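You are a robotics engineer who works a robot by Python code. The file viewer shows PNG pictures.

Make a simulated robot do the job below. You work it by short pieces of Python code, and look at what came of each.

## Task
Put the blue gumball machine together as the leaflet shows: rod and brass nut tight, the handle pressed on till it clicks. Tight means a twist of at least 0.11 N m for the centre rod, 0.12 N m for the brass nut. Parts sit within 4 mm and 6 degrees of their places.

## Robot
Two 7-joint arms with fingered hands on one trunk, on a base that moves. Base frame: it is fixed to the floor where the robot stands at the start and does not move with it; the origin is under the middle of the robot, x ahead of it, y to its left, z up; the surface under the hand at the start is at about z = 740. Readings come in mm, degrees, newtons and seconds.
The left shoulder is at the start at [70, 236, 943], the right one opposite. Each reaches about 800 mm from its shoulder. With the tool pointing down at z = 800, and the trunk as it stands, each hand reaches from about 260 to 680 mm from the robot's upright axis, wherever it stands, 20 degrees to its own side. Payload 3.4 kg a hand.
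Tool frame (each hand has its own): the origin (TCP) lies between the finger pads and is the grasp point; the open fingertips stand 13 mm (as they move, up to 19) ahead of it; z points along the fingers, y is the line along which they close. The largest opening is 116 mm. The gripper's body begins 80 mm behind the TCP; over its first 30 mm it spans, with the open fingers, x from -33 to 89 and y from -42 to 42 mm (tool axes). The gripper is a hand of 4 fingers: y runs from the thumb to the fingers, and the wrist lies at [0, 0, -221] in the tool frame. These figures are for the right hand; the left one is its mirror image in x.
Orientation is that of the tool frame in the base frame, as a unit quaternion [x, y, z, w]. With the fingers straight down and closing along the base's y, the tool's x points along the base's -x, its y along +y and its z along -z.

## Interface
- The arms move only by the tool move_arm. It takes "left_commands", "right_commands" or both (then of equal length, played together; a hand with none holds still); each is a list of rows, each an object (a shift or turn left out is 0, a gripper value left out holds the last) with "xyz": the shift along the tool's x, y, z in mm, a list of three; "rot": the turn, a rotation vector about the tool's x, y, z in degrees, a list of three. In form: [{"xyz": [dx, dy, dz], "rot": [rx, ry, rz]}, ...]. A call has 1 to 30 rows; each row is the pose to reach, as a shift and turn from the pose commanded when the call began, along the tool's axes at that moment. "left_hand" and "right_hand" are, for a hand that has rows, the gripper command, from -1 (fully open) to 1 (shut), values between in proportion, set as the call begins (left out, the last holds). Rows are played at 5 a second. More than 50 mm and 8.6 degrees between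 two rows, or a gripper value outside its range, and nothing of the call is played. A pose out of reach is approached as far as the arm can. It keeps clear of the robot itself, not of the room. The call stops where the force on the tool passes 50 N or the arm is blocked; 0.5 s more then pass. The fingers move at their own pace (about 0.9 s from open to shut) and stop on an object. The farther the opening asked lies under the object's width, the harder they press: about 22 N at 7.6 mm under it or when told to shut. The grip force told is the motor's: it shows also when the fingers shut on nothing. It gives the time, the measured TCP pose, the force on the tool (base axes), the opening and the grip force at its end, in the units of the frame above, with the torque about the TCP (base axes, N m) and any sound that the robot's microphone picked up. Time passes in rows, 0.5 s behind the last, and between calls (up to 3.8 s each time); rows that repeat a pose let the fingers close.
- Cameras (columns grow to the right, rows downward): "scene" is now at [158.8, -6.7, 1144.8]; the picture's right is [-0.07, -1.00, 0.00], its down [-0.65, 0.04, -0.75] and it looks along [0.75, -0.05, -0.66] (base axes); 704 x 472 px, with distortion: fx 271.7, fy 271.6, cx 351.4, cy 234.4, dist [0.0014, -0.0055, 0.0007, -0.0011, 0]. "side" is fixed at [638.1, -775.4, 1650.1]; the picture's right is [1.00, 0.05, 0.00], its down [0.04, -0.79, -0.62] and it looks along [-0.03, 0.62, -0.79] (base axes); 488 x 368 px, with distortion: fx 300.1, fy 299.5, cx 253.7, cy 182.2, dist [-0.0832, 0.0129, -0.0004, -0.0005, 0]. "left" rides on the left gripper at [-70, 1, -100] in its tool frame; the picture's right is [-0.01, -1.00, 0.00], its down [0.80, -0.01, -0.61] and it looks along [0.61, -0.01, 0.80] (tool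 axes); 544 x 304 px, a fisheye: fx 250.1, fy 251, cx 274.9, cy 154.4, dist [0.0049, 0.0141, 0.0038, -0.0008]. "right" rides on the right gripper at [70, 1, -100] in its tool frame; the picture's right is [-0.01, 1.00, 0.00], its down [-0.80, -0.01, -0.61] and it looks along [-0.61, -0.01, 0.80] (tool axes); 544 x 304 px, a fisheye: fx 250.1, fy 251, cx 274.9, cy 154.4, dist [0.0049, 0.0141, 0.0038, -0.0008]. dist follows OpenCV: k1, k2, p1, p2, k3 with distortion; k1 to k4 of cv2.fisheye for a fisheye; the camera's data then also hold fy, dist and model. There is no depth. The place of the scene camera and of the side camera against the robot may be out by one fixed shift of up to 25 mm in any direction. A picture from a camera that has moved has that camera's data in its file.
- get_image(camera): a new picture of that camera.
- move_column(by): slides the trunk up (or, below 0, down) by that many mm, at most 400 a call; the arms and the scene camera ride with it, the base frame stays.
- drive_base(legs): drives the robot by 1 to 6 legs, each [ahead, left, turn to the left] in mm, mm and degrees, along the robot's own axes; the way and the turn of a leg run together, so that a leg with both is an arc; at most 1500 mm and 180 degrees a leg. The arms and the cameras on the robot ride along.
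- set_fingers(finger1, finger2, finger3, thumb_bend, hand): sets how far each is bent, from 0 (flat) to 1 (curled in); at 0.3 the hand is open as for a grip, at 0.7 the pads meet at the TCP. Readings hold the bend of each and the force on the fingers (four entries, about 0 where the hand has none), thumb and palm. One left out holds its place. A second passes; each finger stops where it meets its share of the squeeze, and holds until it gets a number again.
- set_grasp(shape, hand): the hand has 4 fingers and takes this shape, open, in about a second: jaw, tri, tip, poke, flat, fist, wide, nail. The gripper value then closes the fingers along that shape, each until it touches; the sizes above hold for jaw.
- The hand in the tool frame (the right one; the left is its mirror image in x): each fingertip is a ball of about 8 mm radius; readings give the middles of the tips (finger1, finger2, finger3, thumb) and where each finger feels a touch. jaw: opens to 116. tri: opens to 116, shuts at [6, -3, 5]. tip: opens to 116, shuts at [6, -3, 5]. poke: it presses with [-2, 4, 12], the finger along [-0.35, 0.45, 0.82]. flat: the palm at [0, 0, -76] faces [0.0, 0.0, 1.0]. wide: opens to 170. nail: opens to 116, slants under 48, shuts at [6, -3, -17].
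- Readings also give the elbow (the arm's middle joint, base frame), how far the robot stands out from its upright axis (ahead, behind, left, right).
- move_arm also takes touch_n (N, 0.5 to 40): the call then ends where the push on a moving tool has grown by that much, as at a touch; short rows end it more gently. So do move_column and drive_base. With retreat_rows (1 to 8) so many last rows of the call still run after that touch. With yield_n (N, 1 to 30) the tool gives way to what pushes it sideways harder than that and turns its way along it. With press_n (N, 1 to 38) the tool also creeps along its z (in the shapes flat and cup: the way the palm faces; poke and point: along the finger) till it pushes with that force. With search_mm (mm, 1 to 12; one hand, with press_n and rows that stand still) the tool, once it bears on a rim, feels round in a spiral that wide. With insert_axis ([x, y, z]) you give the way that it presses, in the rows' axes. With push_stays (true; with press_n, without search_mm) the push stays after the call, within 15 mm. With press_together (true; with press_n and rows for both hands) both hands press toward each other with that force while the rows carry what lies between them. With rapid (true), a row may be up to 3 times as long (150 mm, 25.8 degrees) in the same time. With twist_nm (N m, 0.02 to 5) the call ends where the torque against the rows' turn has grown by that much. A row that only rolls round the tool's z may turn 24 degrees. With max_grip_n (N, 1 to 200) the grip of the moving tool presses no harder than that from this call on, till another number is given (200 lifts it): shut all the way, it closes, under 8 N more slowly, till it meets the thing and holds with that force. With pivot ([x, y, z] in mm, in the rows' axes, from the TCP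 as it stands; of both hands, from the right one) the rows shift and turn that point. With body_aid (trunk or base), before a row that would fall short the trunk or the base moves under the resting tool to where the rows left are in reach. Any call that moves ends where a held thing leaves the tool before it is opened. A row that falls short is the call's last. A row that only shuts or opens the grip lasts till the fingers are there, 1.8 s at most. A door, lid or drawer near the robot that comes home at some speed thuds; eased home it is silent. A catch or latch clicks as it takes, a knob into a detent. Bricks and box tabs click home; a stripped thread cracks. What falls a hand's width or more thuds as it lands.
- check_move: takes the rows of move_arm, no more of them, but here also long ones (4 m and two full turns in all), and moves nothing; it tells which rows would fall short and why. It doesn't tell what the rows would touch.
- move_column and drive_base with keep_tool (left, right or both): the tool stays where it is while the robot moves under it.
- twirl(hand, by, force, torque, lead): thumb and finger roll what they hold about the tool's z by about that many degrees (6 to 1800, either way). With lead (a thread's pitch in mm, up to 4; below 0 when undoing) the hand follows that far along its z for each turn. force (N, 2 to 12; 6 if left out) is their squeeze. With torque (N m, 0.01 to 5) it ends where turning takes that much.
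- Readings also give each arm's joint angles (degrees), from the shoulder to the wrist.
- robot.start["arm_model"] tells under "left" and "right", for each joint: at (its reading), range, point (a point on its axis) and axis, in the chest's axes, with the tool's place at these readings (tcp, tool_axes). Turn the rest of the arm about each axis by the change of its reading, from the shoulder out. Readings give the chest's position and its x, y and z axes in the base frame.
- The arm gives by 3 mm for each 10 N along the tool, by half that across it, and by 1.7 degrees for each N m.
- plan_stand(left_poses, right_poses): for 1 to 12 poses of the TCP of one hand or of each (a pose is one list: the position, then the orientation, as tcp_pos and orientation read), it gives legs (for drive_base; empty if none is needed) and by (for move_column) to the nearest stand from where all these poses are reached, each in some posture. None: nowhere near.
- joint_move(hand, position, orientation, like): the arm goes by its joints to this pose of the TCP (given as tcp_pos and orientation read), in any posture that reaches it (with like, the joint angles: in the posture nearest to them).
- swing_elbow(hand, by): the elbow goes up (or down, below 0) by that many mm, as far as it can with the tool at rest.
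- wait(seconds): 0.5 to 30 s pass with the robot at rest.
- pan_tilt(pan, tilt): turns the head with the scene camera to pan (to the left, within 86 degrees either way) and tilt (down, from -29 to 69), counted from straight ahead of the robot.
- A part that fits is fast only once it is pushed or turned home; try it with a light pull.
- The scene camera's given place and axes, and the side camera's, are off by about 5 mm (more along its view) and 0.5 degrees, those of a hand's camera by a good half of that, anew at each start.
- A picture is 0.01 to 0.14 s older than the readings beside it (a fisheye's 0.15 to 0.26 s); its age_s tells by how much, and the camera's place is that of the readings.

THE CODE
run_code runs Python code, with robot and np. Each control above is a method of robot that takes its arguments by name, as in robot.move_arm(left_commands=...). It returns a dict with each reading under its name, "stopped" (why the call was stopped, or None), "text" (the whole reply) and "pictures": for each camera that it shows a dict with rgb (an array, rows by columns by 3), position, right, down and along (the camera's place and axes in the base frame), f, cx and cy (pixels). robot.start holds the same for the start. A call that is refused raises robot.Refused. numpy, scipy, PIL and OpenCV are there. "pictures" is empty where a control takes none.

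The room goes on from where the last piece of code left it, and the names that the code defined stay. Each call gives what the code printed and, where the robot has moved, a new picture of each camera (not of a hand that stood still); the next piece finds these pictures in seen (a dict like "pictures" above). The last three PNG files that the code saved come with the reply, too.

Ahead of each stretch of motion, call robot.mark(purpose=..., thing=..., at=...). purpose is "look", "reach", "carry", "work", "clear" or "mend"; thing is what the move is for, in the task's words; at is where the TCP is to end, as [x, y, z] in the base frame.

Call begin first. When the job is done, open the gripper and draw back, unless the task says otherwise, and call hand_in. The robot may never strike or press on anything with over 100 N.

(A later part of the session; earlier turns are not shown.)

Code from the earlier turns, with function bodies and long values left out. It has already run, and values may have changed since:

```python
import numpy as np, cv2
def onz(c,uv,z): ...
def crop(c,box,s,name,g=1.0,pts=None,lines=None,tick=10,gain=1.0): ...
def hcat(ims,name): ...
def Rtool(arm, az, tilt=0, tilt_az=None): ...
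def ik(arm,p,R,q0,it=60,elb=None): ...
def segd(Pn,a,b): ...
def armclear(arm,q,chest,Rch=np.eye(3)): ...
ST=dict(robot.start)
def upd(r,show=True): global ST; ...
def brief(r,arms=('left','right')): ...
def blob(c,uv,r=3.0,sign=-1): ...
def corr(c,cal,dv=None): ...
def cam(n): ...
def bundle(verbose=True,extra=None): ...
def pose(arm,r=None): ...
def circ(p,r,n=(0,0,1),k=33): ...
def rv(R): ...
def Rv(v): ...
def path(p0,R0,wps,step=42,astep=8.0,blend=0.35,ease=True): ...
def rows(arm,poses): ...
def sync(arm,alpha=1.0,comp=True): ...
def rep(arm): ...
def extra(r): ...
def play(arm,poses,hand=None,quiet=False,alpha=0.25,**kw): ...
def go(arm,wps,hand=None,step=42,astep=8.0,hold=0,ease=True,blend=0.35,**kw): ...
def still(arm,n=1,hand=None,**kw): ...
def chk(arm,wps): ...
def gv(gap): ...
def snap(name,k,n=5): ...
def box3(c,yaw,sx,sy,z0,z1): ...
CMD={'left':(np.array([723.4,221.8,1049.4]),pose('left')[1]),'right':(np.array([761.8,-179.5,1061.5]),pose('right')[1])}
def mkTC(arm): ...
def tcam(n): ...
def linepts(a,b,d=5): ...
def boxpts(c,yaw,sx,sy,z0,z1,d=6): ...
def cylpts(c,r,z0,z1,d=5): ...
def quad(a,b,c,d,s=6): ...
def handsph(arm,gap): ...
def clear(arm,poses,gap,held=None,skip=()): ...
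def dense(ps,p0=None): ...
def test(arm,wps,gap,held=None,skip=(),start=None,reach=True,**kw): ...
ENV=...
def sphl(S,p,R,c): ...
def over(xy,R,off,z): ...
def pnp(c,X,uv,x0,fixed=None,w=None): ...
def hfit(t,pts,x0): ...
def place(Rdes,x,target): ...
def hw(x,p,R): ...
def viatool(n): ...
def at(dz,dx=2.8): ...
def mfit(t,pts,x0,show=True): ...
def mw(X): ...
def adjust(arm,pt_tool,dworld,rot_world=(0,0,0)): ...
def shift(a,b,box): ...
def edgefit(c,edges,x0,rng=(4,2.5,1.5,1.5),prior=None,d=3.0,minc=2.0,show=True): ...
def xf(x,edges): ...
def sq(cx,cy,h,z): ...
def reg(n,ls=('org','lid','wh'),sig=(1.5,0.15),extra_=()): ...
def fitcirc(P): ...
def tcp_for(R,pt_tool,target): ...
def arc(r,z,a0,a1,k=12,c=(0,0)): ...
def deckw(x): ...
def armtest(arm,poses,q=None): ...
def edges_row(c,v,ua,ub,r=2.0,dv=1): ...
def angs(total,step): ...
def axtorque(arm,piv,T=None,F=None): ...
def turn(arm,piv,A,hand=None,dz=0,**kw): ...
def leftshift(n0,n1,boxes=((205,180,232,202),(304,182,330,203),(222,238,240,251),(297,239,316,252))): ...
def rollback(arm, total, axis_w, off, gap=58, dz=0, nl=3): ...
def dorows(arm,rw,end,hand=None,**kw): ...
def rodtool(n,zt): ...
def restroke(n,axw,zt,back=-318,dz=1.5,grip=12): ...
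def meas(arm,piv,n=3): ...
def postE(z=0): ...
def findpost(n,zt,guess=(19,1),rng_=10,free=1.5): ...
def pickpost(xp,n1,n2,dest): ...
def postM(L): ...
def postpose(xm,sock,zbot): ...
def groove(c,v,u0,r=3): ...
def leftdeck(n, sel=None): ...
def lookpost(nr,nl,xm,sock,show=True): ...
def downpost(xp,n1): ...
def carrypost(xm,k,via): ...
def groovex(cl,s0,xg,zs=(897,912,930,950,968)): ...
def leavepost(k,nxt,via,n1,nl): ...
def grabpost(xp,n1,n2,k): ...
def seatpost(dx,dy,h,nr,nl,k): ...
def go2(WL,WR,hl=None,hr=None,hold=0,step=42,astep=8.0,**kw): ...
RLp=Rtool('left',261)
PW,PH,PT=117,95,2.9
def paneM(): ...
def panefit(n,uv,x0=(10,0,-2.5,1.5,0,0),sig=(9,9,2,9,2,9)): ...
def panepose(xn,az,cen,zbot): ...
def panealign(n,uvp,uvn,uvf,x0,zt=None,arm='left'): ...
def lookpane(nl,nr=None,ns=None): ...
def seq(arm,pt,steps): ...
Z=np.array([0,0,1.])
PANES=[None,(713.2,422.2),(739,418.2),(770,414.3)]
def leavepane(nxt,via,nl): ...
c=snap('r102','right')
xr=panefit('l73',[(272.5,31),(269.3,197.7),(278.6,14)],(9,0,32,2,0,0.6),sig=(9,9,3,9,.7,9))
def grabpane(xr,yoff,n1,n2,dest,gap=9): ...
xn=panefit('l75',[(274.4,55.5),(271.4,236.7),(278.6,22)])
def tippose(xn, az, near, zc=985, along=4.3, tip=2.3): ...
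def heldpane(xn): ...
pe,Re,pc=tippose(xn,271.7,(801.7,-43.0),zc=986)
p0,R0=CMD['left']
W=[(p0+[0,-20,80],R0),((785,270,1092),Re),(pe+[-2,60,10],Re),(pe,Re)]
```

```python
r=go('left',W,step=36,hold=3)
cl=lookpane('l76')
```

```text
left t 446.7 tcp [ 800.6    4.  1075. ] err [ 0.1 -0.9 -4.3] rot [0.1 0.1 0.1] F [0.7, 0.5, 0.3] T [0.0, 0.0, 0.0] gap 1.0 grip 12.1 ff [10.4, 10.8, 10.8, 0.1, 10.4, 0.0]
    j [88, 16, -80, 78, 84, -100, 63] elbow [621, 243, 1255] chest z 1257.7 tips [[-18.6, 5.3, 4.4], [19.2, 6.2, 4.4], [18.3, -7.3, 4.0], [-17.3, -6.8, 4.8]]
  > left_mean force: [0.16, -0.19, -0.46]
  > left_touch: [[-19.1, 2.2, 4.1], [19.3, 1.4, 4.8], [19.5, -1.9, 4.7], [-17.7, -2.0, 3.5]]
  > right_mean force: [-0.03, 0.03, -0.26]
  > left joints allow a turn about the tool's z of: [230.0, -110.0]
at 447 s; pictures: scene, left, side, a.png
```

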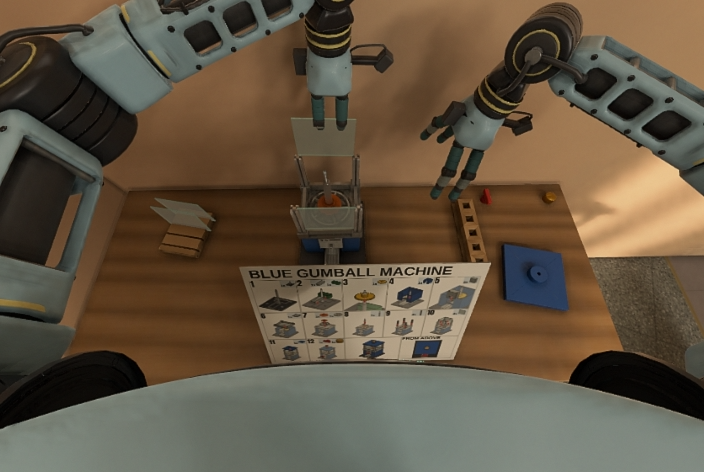

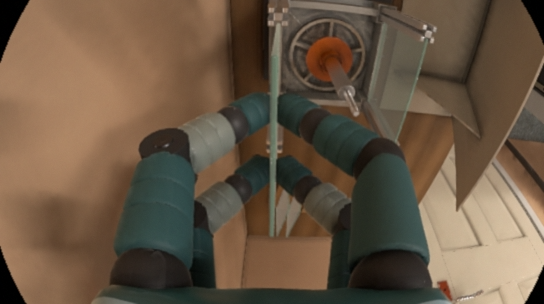

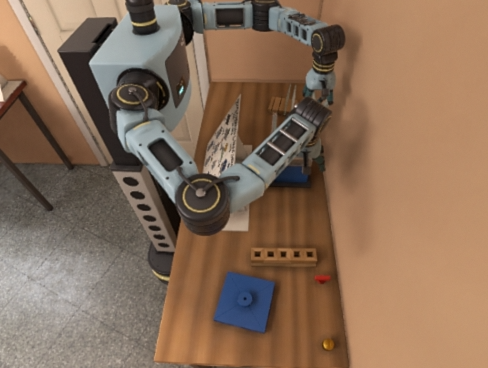

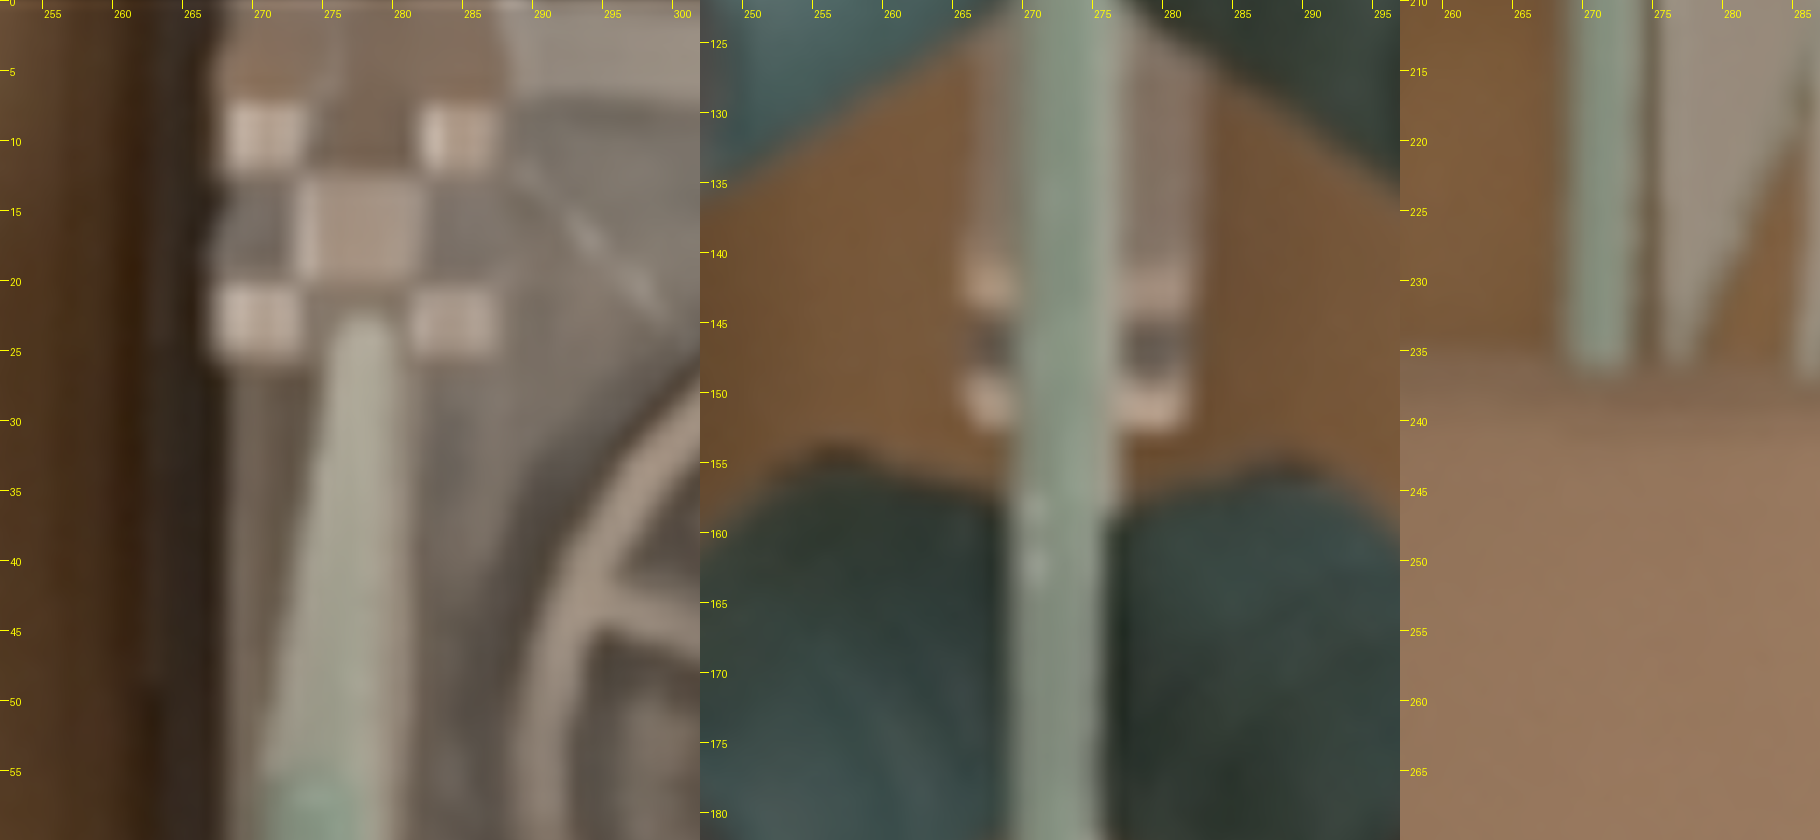

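```python
xn,A,C,e,nrm,yaw,tilt=panealign('l76',[(274.2,55.3),(271.2,236.6),(278.0,22.4)],(277.6,16.3),(273.9,146.8),xn)
```

```text
pane [11.24  0.09 -3.14  1.34 -0.24  0.38] [-0.  0. -0.  0.  0. -0.]
posts [[802.5, -43.2, 978.0], [799.6, 79.4, 978.0]] spacing 122.7
corners [[802.0, -39.1, 981.2], [798.4, 77.7, 986.4], [802.0, -43.4, 1076.1], [798.4, 73.5, 1081.3]]
near along from post centre 4.1 across 0.5 above 3.2
far along from post centre -1.7 across 1.2 above 8.4
yaw fix -0.37 tilt fix [-2.57 -0.01  0.  ]
at 447 s; pictures: none, as the robot has not moved
```

```python
def dippane(xn,A,C,e,nrm,yaw,tilt,push=0.9,along=None):
    pc=xn[:3]+Rv(xn[3:])@[-PW/2,0,PH]
    al=(C[0]-A[0])@e if along is None else along;ac=(C[0]-A[0])@nrm;h=C[0][2]-A[0][2]
    d0=-ac*nrm+(4.3-al)*e*(abs(4.3-al)>0.5);al+=d0@e
    ps=seq('left',pc,[(d0-max(h-1.5,0)*Z,(0,0,yaw),2),(-(3.3+min(h,1.5))*Z,(0,0,0),2),(-(al-3+push)*e,(0,0,0),2),(-4*Z,tilt,3),(0.9*e-12*Z,(0,0,0),3)])
    r=play('left',ps,touch_n=3);return r,pc
r,pc=dippane(xn,A,C,e,nrm,yaw,tilt,along=4.3)
cl=lookpane('l77');cs=snap('s20','scene');c=snap('r103','right')
hcat([crop(c,(182,160,272,275),8,None,g=0.7),crop(cs,(275,110,385,200),8,None,g=0.7)],'b.png')
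```

```text
left t 449.6 tcp [ 801.1    6.8 1052.5] err [-0.2 -0.8 -1.2] rot [ 0.2 -0.1 -0.1] F [0.0, -0.1, -0.4] T [-0.04, 0.0, -0.03] gap 0.5 grip 12.1 ff [10.1, 10.9, 11.0, 0.0, 10.0, 0.0]
    j [85, 18, -80, 80, 82, -97, 62] elbow [619, 258, 1242] chest z 1257.7 tips [[-18.6, 5.3, 4.4], [19.2, 6.2, 4.4], [18.3, -7.3, 4.0], [-17.3, -6.8, 4.8]]
  > left_touch: [[-19.1, 0.6, 3.7], [18.6, 1.3, 3.8], [19.1, -1.8, 4.6], [-17.7, -2.2, 3.8]]
  > left joints allow a turn about the tool's z of: [230.0, -110.0]
at 450 s; pictures: scene, left, side, a.png, b.png
```

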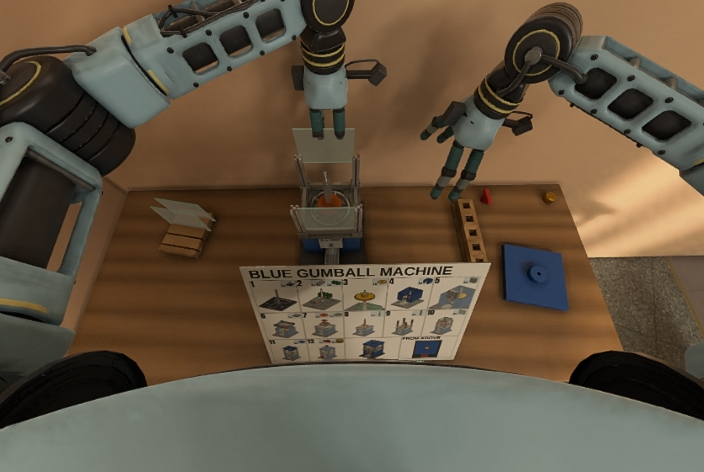

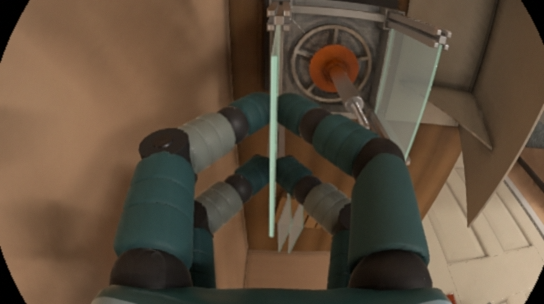

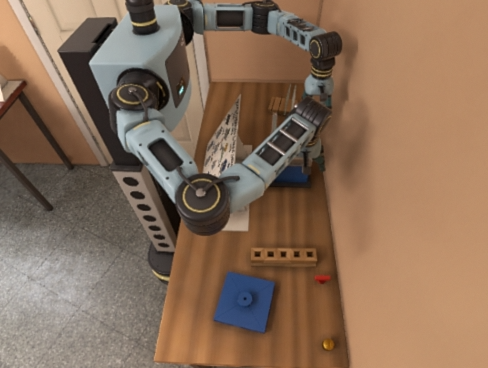

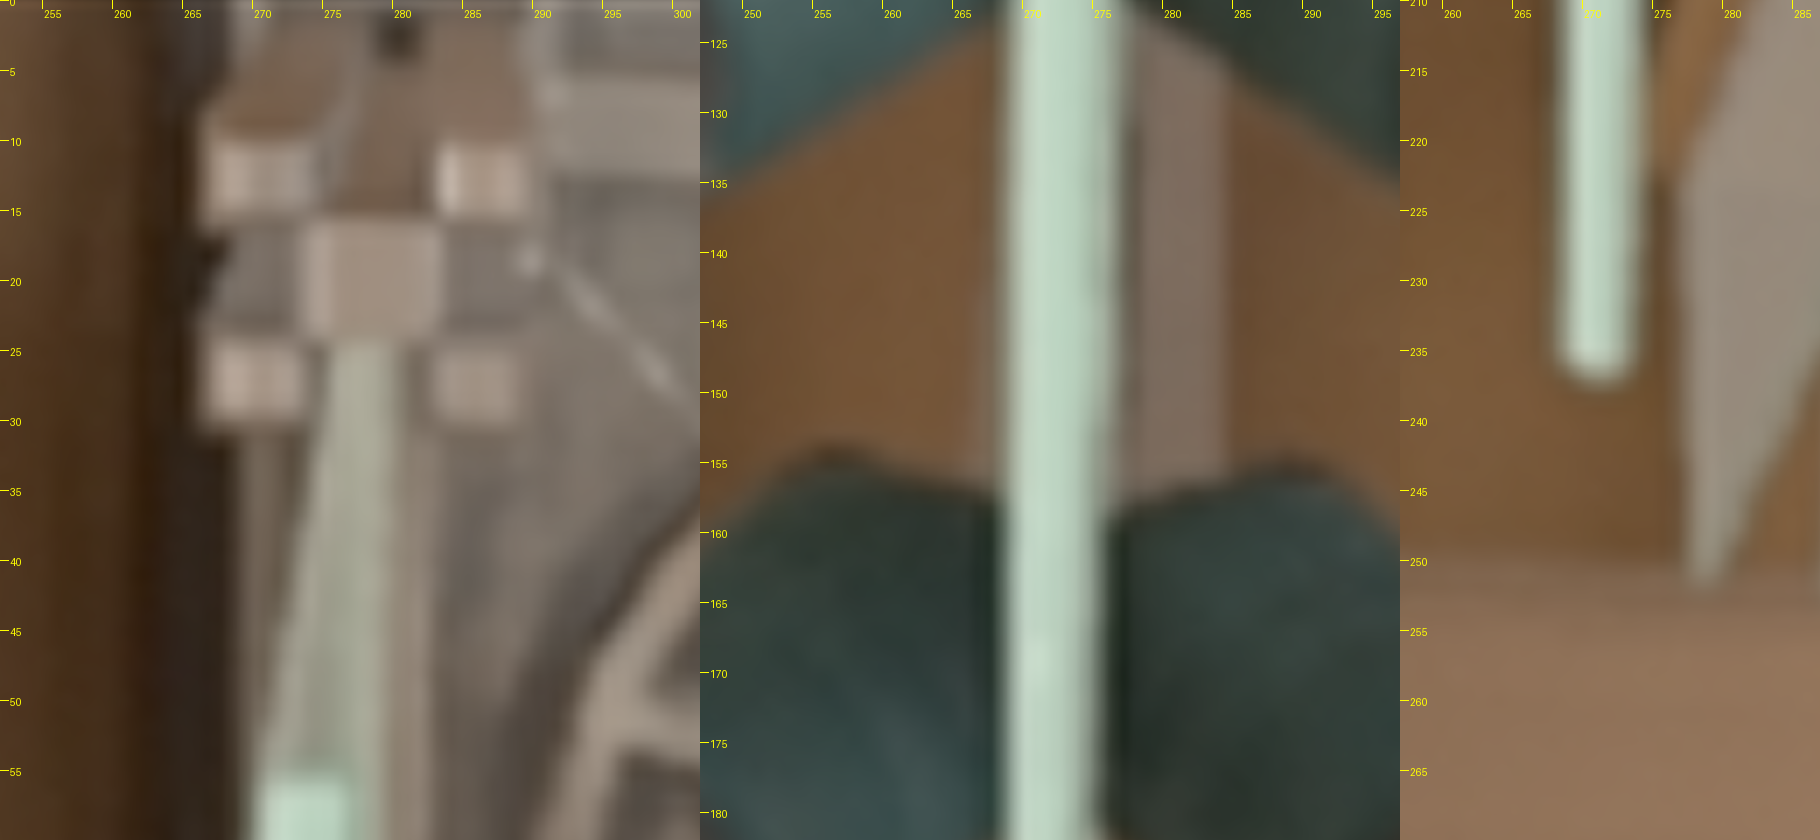

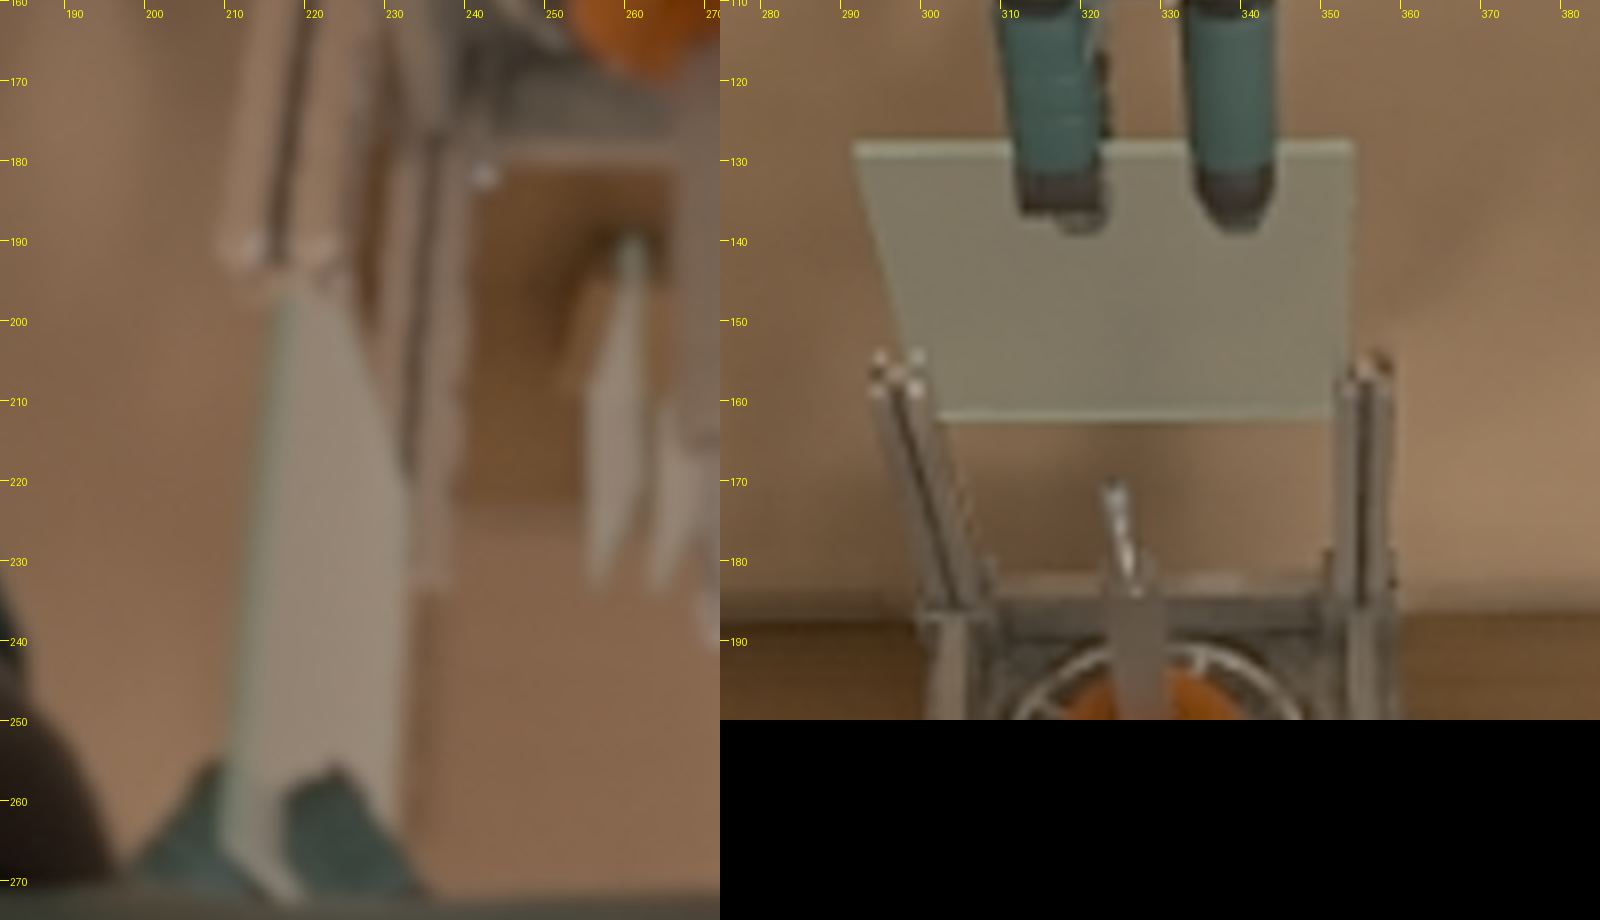

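```python
def seatpane(pc,d=(0,0,0)):
    ps=seq('left',pc,[(np.array(d)-10*Z,(0,0,0),2),(-75*Z,(0,0,0),16)])
    r=play('left',ps,touch_n=4)
    p,R=pose('left');zb=(p+R@pc)[2];print('bottom',(p+R@pc).round(1));return zb
zb=seatpane(pc)
assert zb<883.5
ENV['mp1']=boxpts((800.5,19),1.7,3,117,880,976,4)
PANES[2]=(744.5,417.3)
leavepane(2,[((798,110,1015),Rtool('left',270))],'l78')
c=snap('r104','right');crop(c,(192,100,352,260),6,'b.png',g=0.7)
```

```text
left t 453.9 tcp [801.2   7.9 973.1] err [-0.   0.5  4.7] rot [ 0.2 -0.2  0.1] F [-0.3, -0.5, -0.3] T [-0.1, 0.0, 0.0] gap 0.6 grip 11.9 ff [11.0, 11.3, 11.6, 0.1, 10.7, 0.0]
    j [78, 18, -85, 79, 77, -89, 62] elbow [617, 255, 1205] chest z 1260.3 tips [[-18.6, 5.3, 4.4], [19.2, 6.2, 4.4], [18.3, -7.3, 4.0], [-17.3, -6.8, 4.8]]
STOPPED: stopped in row 18 (left hand): the force on the tool changed by as much as was asked; the commanded pose now lies on the row's line, as far along as the tool got
  > left_touch: [[-19.6, 1.0, 4.2], [19.5, 0.6, 4.2], [19.1, -1.8, 3.8], [-18.1, -3.1, 4.5]]
  > left joints allow a turn about the tool's z of: [230.0, -110.0]
bottom [802.9 -39.1 881.2]
  > left_mean force: [-0.01, -0.14, 0.44]
  > right_mean force: [-0.02, 0.17, 0.05]
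  > left joints allow a turn about the tool's z of: [230.0, -110.0]
  > left joints allow a turn about the tool's z of: [230.0, -110.0]
clearance 25 rows {'spindle': (17, 0, [19.0, -35.0, -15.0]), 'sp0': (18, 3, [19.0, -15.0, 5.0]), 'sp2': (22, 0, [-19.0, -15.0, 5.0]), 'pane2': (22, 24, [19.0, -15.0, 5.0]), 'pane3': (23, 24, [19.0, 15.0, 5.0]), 'mp1': (17, 0, [-19.0, -15.0, 5.0]), 'wall': 37}
shoulder-wrist 425 476
left t 459.9 tcp [741.3 405.6 875.9] err [-1.6 -1.8  0.9] rot [-0.1  0.3 -0.1] F [-0.5, 0.0, -0.4] T [-0.02, -0.01, -0.01] gap 15.5 grip 0.0 ff [0.1, 0.1, 0.1, 0.1, 0.0, 0.0]
    j [62, 70, -83, 83, 83, -70, 4] elbow [457, 443, 1209] chest z 1261.7 tips [[-18.2, 14.8, 3.8], [19.1, 15.1, 5.1], [18.3, -15.0, 3.5], [-16.8, -14.6, 4.1]]
  > left_mean force: [0.03, -0.08, -0.32]
  > right_mean force: [-0.19, -0.01, 0.05]
  > left joints allow a turn about the tool's z of: [170.0, -160.0]
at 460 s; pictures: scene, left, side, a.png, b.png
```

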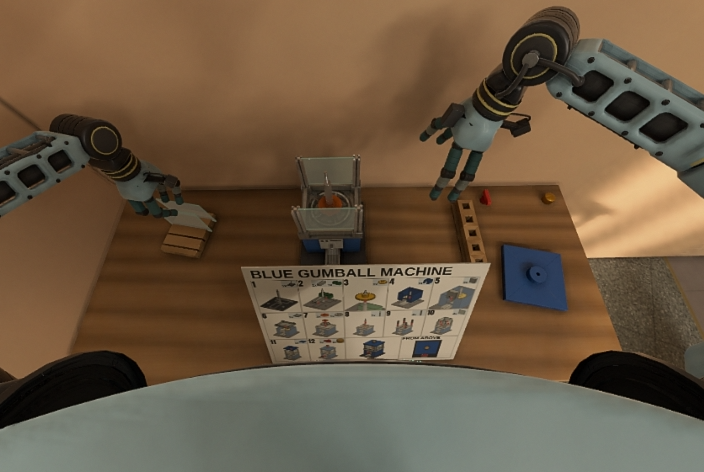

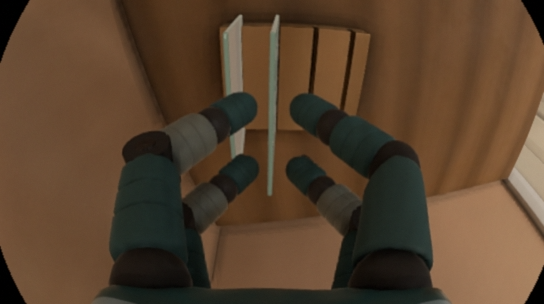

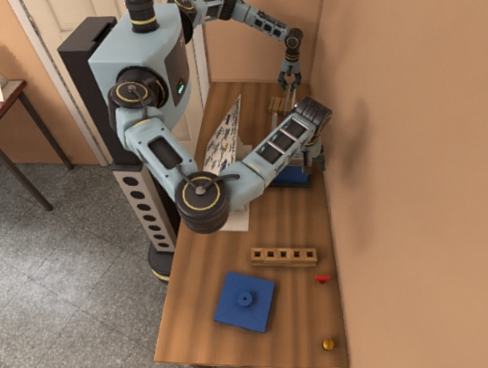

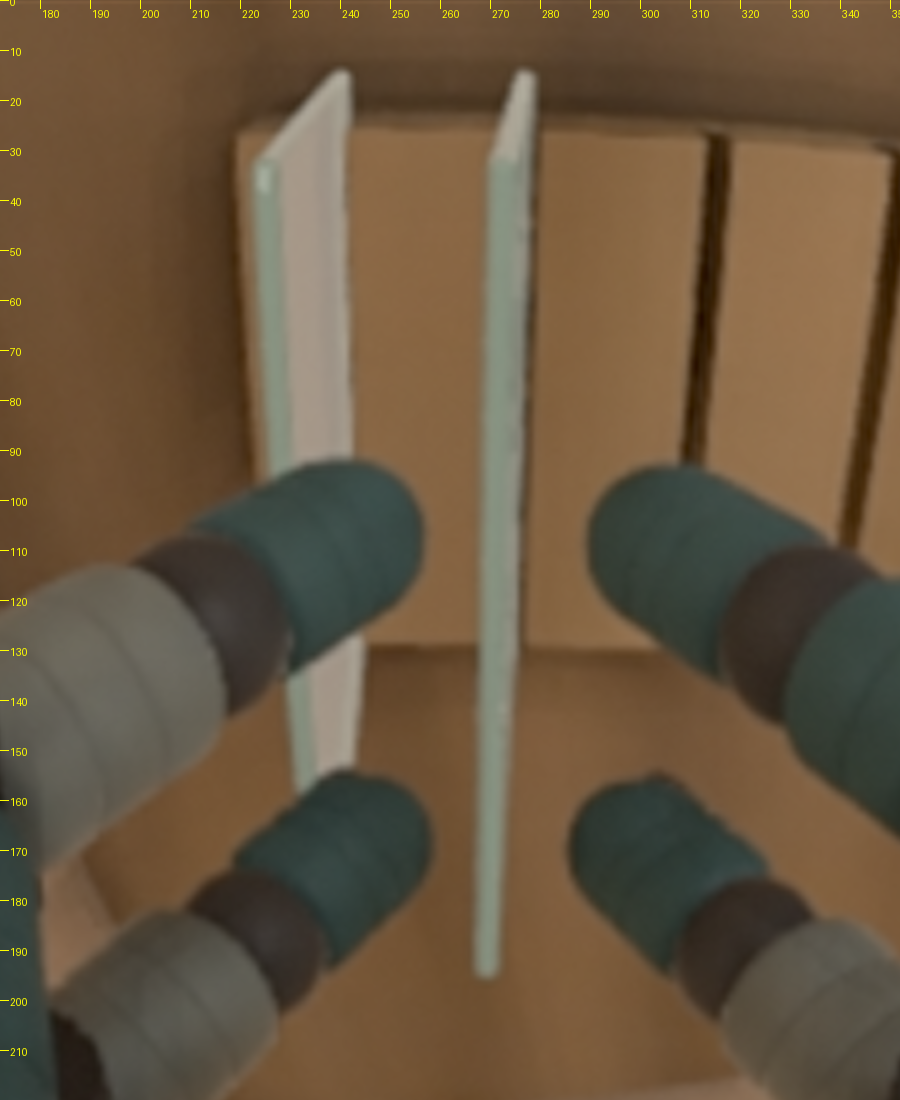

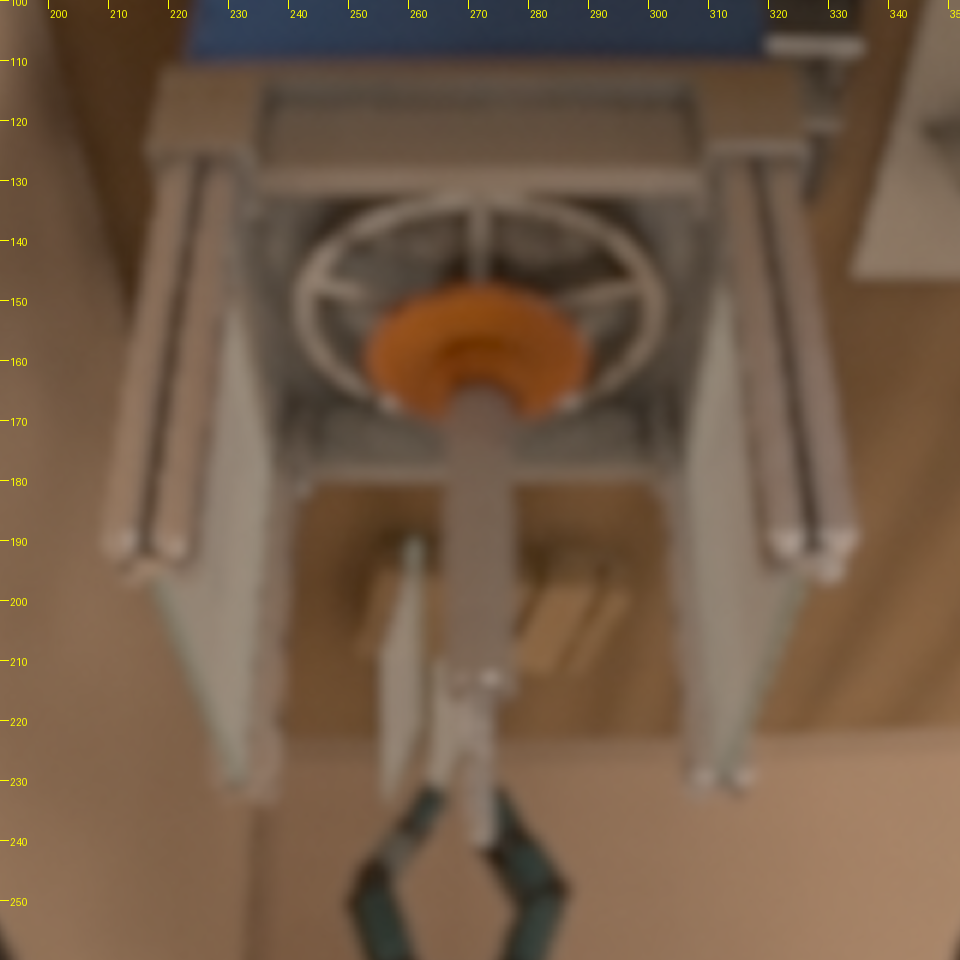

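```python
import inspect
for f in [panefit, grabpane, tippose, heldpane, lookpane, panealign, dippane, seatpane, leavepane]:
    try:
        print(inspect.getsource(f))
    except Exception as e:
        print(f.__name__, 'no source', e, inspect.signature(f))
print(ENV.keys())
print(CMD)
```

```text
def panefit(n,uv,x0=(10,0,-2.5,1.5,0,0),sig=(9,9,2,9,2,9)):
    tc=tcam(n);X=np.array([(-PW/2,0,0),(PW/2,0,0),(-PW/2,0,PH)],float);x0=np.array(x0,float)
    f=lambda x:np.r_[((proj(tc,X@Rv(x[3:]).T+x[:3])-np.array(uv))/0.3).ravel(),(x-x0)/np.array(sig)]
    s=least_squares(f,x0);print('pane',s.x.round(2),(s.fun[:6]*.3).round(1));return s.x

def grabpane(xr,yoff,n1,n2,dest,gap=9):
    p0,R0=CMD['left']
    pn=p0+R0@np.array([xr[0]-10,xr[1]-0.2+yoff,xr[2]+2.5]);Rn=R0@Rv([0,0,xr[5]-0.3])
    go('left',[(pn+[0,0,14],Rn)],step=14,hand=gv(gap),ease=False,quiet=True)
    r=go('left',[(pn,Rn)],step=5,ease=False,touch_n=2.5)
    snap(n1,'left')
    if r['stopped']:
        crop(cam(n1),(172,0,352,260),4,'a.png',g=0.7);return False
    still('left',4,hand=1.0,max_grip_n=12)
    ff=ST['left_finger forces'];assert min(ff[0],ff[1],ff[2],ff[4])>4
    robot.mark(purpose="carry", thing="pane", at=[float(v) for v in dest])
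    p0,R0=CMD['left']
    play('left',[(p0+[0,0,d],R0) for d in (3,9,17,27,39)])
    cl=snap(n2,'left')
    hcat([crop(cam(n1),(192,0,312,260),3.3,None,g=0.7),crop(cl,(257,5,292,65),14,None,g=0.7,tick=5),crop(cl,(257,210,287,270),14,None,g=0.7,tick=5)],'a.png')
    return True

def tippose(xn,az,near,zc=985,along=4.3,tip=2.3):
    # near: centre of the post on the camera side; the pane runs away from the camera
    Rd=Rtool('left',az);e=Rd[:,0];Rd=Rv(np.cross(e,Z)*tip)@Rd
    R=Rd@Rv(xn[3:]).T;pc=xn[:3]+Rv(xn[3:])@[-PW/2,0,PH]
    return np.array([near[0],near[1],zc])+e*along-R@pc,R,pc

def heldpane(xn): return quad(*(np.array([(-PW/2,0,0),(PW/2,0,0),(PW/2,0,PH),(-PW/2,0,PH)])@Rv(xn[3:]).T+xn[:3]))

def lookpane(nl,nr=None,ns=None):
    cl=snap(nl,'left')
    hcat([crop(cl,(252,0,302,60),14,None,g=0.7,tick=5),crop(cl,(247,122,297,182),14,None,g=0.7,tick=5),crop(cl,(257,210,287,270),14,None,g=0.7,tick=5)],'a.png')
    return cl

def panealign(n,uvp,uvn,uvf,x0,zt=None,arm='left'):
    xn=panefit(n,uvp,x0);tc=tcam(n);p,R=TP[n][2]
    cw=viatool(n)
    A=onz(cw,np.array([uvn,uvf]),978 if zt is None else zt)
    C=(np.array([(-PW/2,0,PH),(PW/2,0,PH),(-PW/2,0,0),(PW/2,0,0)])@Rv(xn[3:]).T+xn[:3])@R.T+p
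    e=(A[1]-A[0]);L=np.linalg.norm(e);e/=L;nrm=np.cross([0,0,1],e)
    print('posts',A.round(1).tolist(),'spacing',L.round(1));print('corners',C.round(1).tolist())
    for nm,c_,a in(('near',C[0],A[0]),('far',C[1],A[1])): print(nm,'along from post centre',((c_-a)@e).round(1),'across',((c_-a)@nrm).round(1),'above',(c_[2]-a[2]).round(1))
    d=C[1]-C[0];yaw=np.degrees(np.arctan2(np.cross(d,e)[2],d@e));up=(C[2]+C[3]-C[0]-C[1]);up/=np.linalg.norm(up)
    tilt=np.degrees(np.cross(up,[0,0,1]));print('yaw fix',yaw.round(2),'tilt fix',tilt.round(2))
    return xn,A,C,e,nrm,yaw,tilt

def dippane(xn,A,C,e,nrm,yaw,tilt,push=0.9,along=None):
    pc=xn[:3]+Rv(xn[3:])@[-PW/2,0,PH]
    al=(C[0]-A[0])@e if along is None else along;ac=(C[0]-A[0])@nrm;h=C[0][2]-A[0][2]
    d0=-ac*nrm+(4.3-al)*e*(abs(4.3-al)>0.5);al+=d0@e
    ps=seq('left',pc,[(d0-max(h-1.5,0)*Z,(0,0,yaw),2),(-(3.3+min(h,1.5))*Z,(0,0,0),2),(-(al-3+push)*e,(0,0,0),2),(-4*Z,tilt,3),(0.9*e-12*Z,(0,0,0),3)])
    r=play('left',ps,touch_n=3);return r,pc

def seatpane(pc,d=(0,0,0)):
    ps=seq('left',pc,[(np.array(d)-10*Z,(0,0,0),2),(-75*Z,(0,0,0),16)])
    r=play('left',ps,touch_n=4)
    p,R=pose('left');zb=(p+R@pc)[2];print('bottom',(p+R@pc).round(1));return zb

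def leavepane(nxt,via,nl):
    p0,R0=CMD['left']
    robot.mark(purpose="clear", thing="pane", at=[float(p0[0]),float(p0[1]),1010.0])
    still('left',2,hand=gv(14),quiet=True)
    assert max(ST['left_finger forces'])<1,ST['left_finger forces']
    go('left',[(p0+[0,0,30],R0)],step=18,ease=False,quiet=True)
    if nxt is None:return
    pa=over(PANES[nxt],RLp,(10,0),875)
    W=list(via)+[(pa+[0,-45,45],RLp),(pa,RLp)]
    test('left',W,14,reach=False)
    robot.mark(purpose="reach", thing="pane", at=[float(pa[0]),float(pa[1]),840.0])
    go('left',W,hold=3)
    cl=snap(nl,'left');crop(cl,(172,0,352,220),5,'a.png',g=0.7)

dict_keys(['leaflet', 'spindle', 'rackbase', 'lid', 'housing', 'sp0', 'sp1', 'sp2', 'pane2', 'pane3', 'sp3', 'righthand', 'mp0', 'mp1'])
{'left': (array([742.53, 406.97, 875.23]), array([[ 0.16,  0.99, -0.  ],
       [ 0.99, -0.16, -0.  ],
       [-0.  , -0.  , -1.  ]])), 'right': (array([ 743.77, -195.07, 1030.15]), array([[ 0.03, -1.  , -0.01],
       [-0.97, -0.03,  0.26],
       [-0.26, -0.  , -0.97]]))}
at 460 s; pictures: none, as the robot has not moved
```

```python
xr=panefit('l78',[(272.4,31.7),(269.2,195.2),(277.2,14)],(9,0,32,2,0,0.6),sig=(9,9,3,9,.7,9))
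crop(cam('l78'),(172,0,352,220),5,'a.png',g=0.7)
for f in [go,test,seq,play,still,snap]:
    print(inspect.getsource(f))
```

```text
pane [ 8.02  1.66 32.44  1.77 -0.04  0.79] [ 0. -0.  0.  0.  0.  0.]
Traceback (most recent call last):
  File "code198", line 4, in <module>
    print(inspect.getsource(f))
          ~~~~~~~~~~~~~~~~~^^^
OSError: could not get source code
at 460 s; pictures: a.png
```

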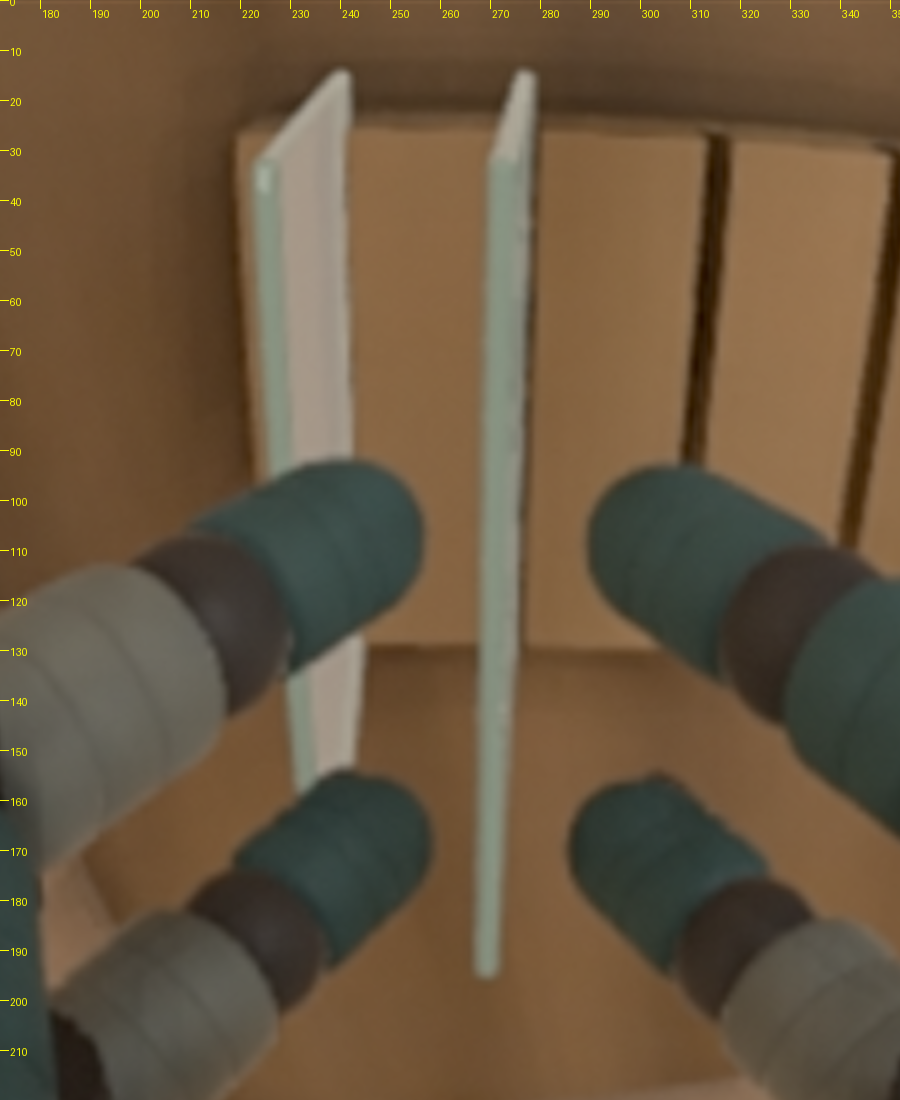

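```python
p0,R0=CMD['left']
robot.mark(purpose="reach", thing="pane", at=[float(p0[0]),float(p0[1]),840.0])
ok=grabpane(xr,-2.2,'l79','l80',(738,80,975))
print(ok)
```

```text
> left joints allow a turn about the tool's z of: [170.0, -170.0]
left t 462.0 tcp [742.2 406.9 839.7] err [ 0.8  1.8 -0.6] rot [-0.2  0.3 -0.1] F [-0.1, 0.6, 0.1] T [0.01, 0.05, -0.02] gap 9.5 grip 0.1 ff [0.1, 0.0, 0.1, 0.1, 0.0, 0.0]
    j [58, 67, -84, 78, 82, -66, 3] elbow [468, 435, 1193] chest z 1261.7 tips [[-19.4, 12.1, 4.2], [18.6, 11.9, 5.2], [18.8, -12.0, 5.0], [-17.2, -12.5, 5.0]]
  > left joints allow a turn about the tool's z of: [170.0, -170.0]
left t 463.2 tcp [742.2 406.8 839.5] err [ 0.6  1.2 -0.6] rot [-0.1  0.3 -0.1] F [0.1, -0.2, 0.7] T [0.03, 0.01, -0.01] gap 1.0 grip 11.8 ff [10.3, 10.4, 10.3, 0.1, 10.4, 0.1]
    j [58, 67, -84, 78, 82, -66, 3] elbow [468, 435, 1193] chest z 1261.7 tips [[-18.9, 7.0, 3.7], [19.2, 6.9, 3.5], [19.3, -7.0, 4.2], [-20.2, -7.3, 4.6]]
  > left_mean force: [-0.05, 0.09, 0.16]
  > left_touch: [[-19.4, 1.8, 4.0], [18.7, 2.2, 4.9], [19.0, -0.7, 4.9], [-19.4, -0.9, 3.7]]
  > right_mean force: [0.16, -0.18, -0.23]
  > left joints allow a turn about the tool's z of: [170.0, -170.0]
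left t 464.7 tcp [741.1 405.8 879.9] err [-0.7 -0.1  0.9] rot [ 0.2  0.  -0.1] F [-0.3, 0.7, -1.1] T [0.02, -0.01, -0.02] gap 1.0 grip 12.0 ff [10.5, 10.5, 10.4, 0.0, 10.4, 0.0]
    j [61, 70, -82, 84, 82, -70, 4] elbow [456, 442, 1209] chest z 1261.7 tips [[-18.9, 7.0, 3.7], [19.2, 6.9, 3.5], [19.3, -7.0, 4.2], [-20.2, -7.3, 4.6]]
  > left_touch: [[-19.8, 1.7, 3.7], [19.2, 1.9, 4.7], [19.2, -0.5, 4.7], [-19.1, -0.7, 5.0]]
  > left joints allow a turn about the tool's z of: [170.0, -160.0]
True
at 465 s; pictures: scene, left, side, a.png
```

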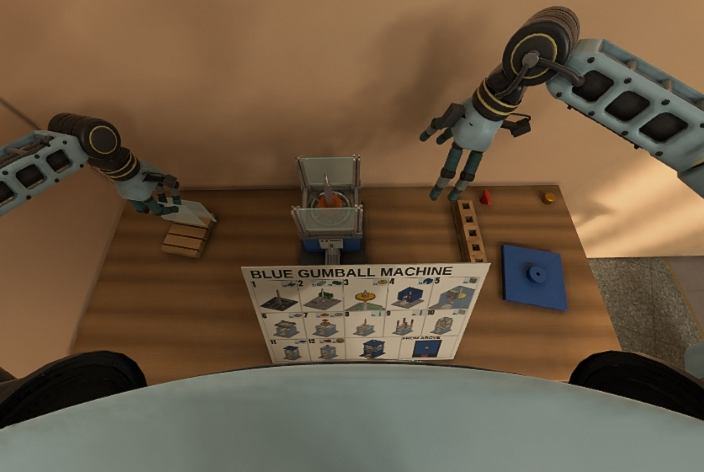

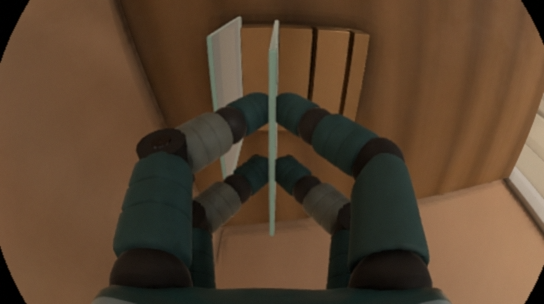

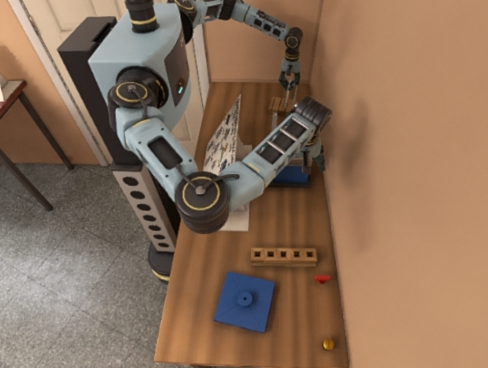

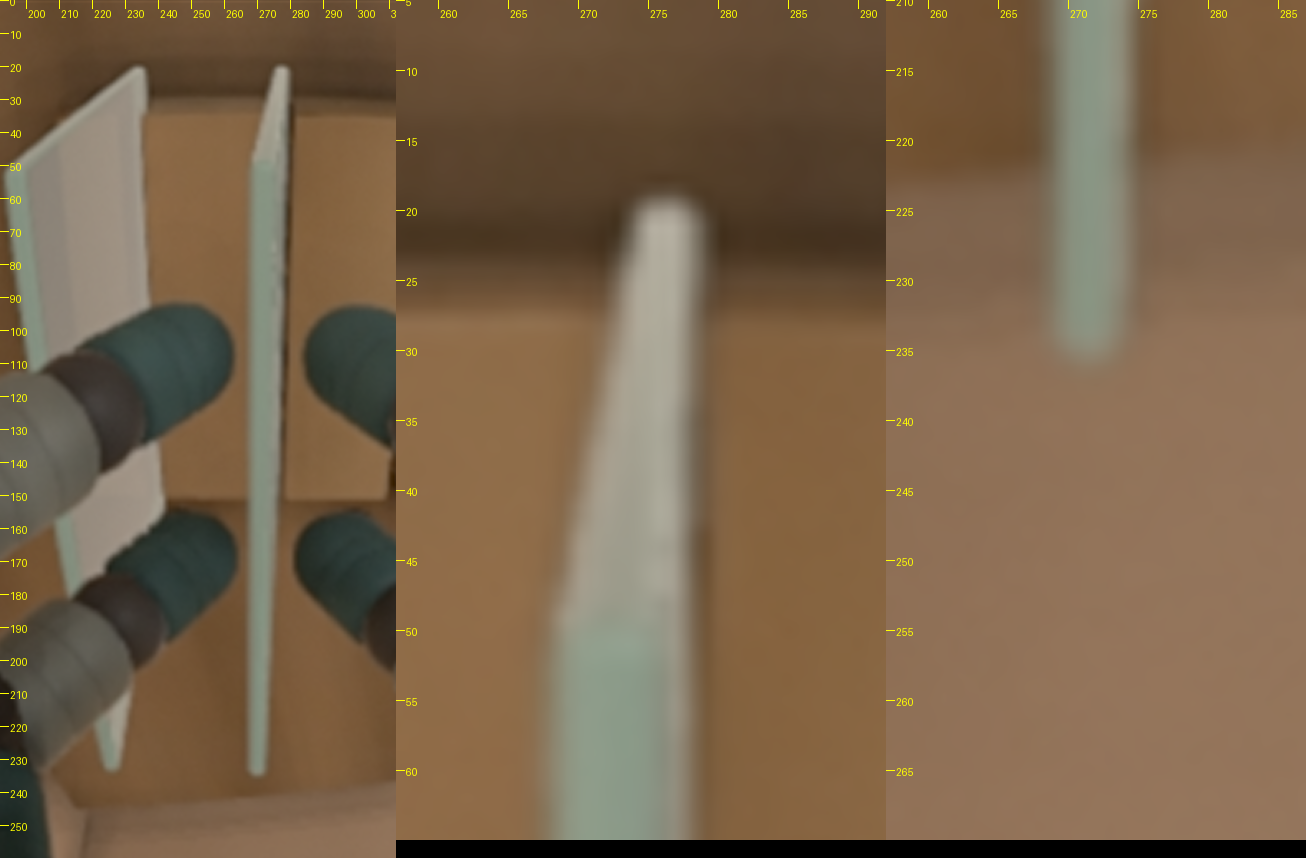

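```python
xn=panefit('l80',[(272.3,49.6),(271.5,235.5),(276.3,19.2)])
ENV.pop('pane2')
pe,Re,pc=tippose(xn,181.7,(674.7,77),zc=986)
print(pe,Re.round(2),pc)
p0,R0=CMD['left']
Rm=Rtool('left',225)
W=[(np.array([728,350,1000.]),Rtool('left',248)),(np.array([722,220,1085.]),Rtool('left',212)),(pe+[0,50,10],Re),(pe,Re)]
print(test('left',W,3,held=heldpane(xn)))
print(armtest('left',W))
```

```text
pane [ 8.8   0.36 -3.86  1.02 -0.26 -0.08] [-0. -0.  0. -0. -0.  0.]
[ 725.     78.79 1079.01] [[ 1.    0.03  0.05]
 [ 0.03 -1.   -0.02]
 [ 0.04  0.02 -1.  ]] [-50.13  -1.25  90.86]
clearance 31 rows {'sp0': (13, 30, 'held'), 'sp1': (8, 30, 'held'), 'pane3': (21, 4, 'held'), 'mp0': (11, 30, 'held'), 'mp1': (15, 30, 'held')}
shoulder-wrist 370 460
every row is in reach
left 
None
min 3 (236, np.float64(0.0), [581.0, 349.0, 1239.0], [83, 39, -75, 109, 86, -100, -20])
end (236, np.float64(0.0), [581.0, 349.0, 1239.0], [83, 39, -75, 109, 86, -100, -20])
[ 82.53  38.96 -74.84 108.99  85.75 -99.93 -19.97]
at 465 s; pictures: scene, side
```

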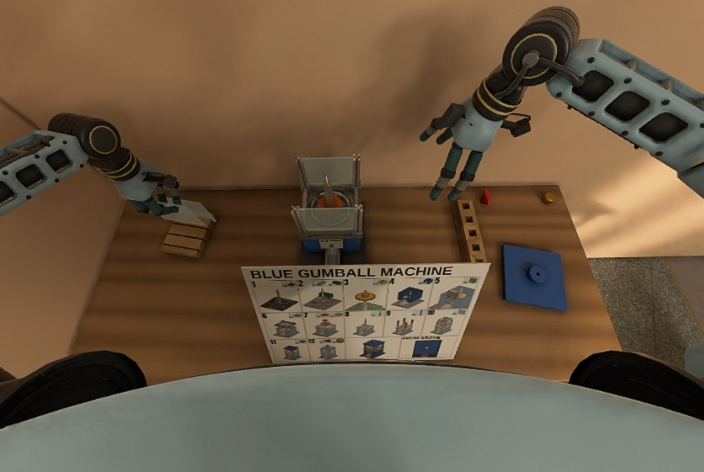

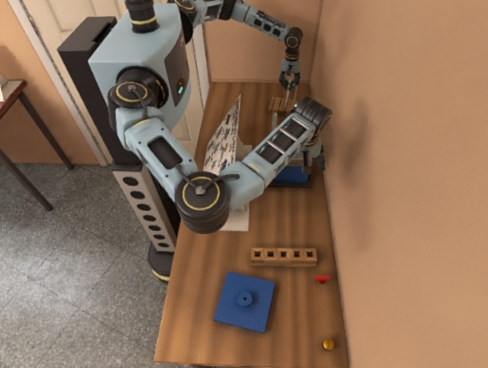

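```python
go('left',W,hold=3)
cl=lookpane('l81')
cr=snap('r105','right')
crop(cl,(172,0,372,304),3.2,'b.png',g=0.7)
```

```text
left t 469.3 tcp [ 726.    77.1 1081.2] err [ 1.  -1.7  2.2] rot [ 0.1 -0.2  0.1] F [-0.1, 0.0, -0.9] T [0.01, -0.02, 0.0] gap 1.3 grip 12.1 ff [10.7, 10.3, 10.4, 0.1, 10.6, 0.1]
    j [85, 40, -77, 110, 88, -98, -19] elbow [577, 352, 1246] chest z 1258.7 tips [[-18.9, 7.0, 3.7], [19.2, 6.9, 3.5], [19.3, -7.0, 4.2], [-20.2, -7.3, 4.6]]
  > left_mean force: [-0.08, -0.18, -0.46]
  > left_touch: [[-19.3, 2.1, 3.4], [18.9, 2.6, 4.0], [18.6, -0.6, 3.6], [-18.8, -0.8, 3.5]]
  > right_mean force: [0.0, -0.17, -0.05]
  > left joints allow a turn about the tool's z of: [150.0, -190.0]
at 469 s; pictures: scene, left, side, a.png, b.png
```

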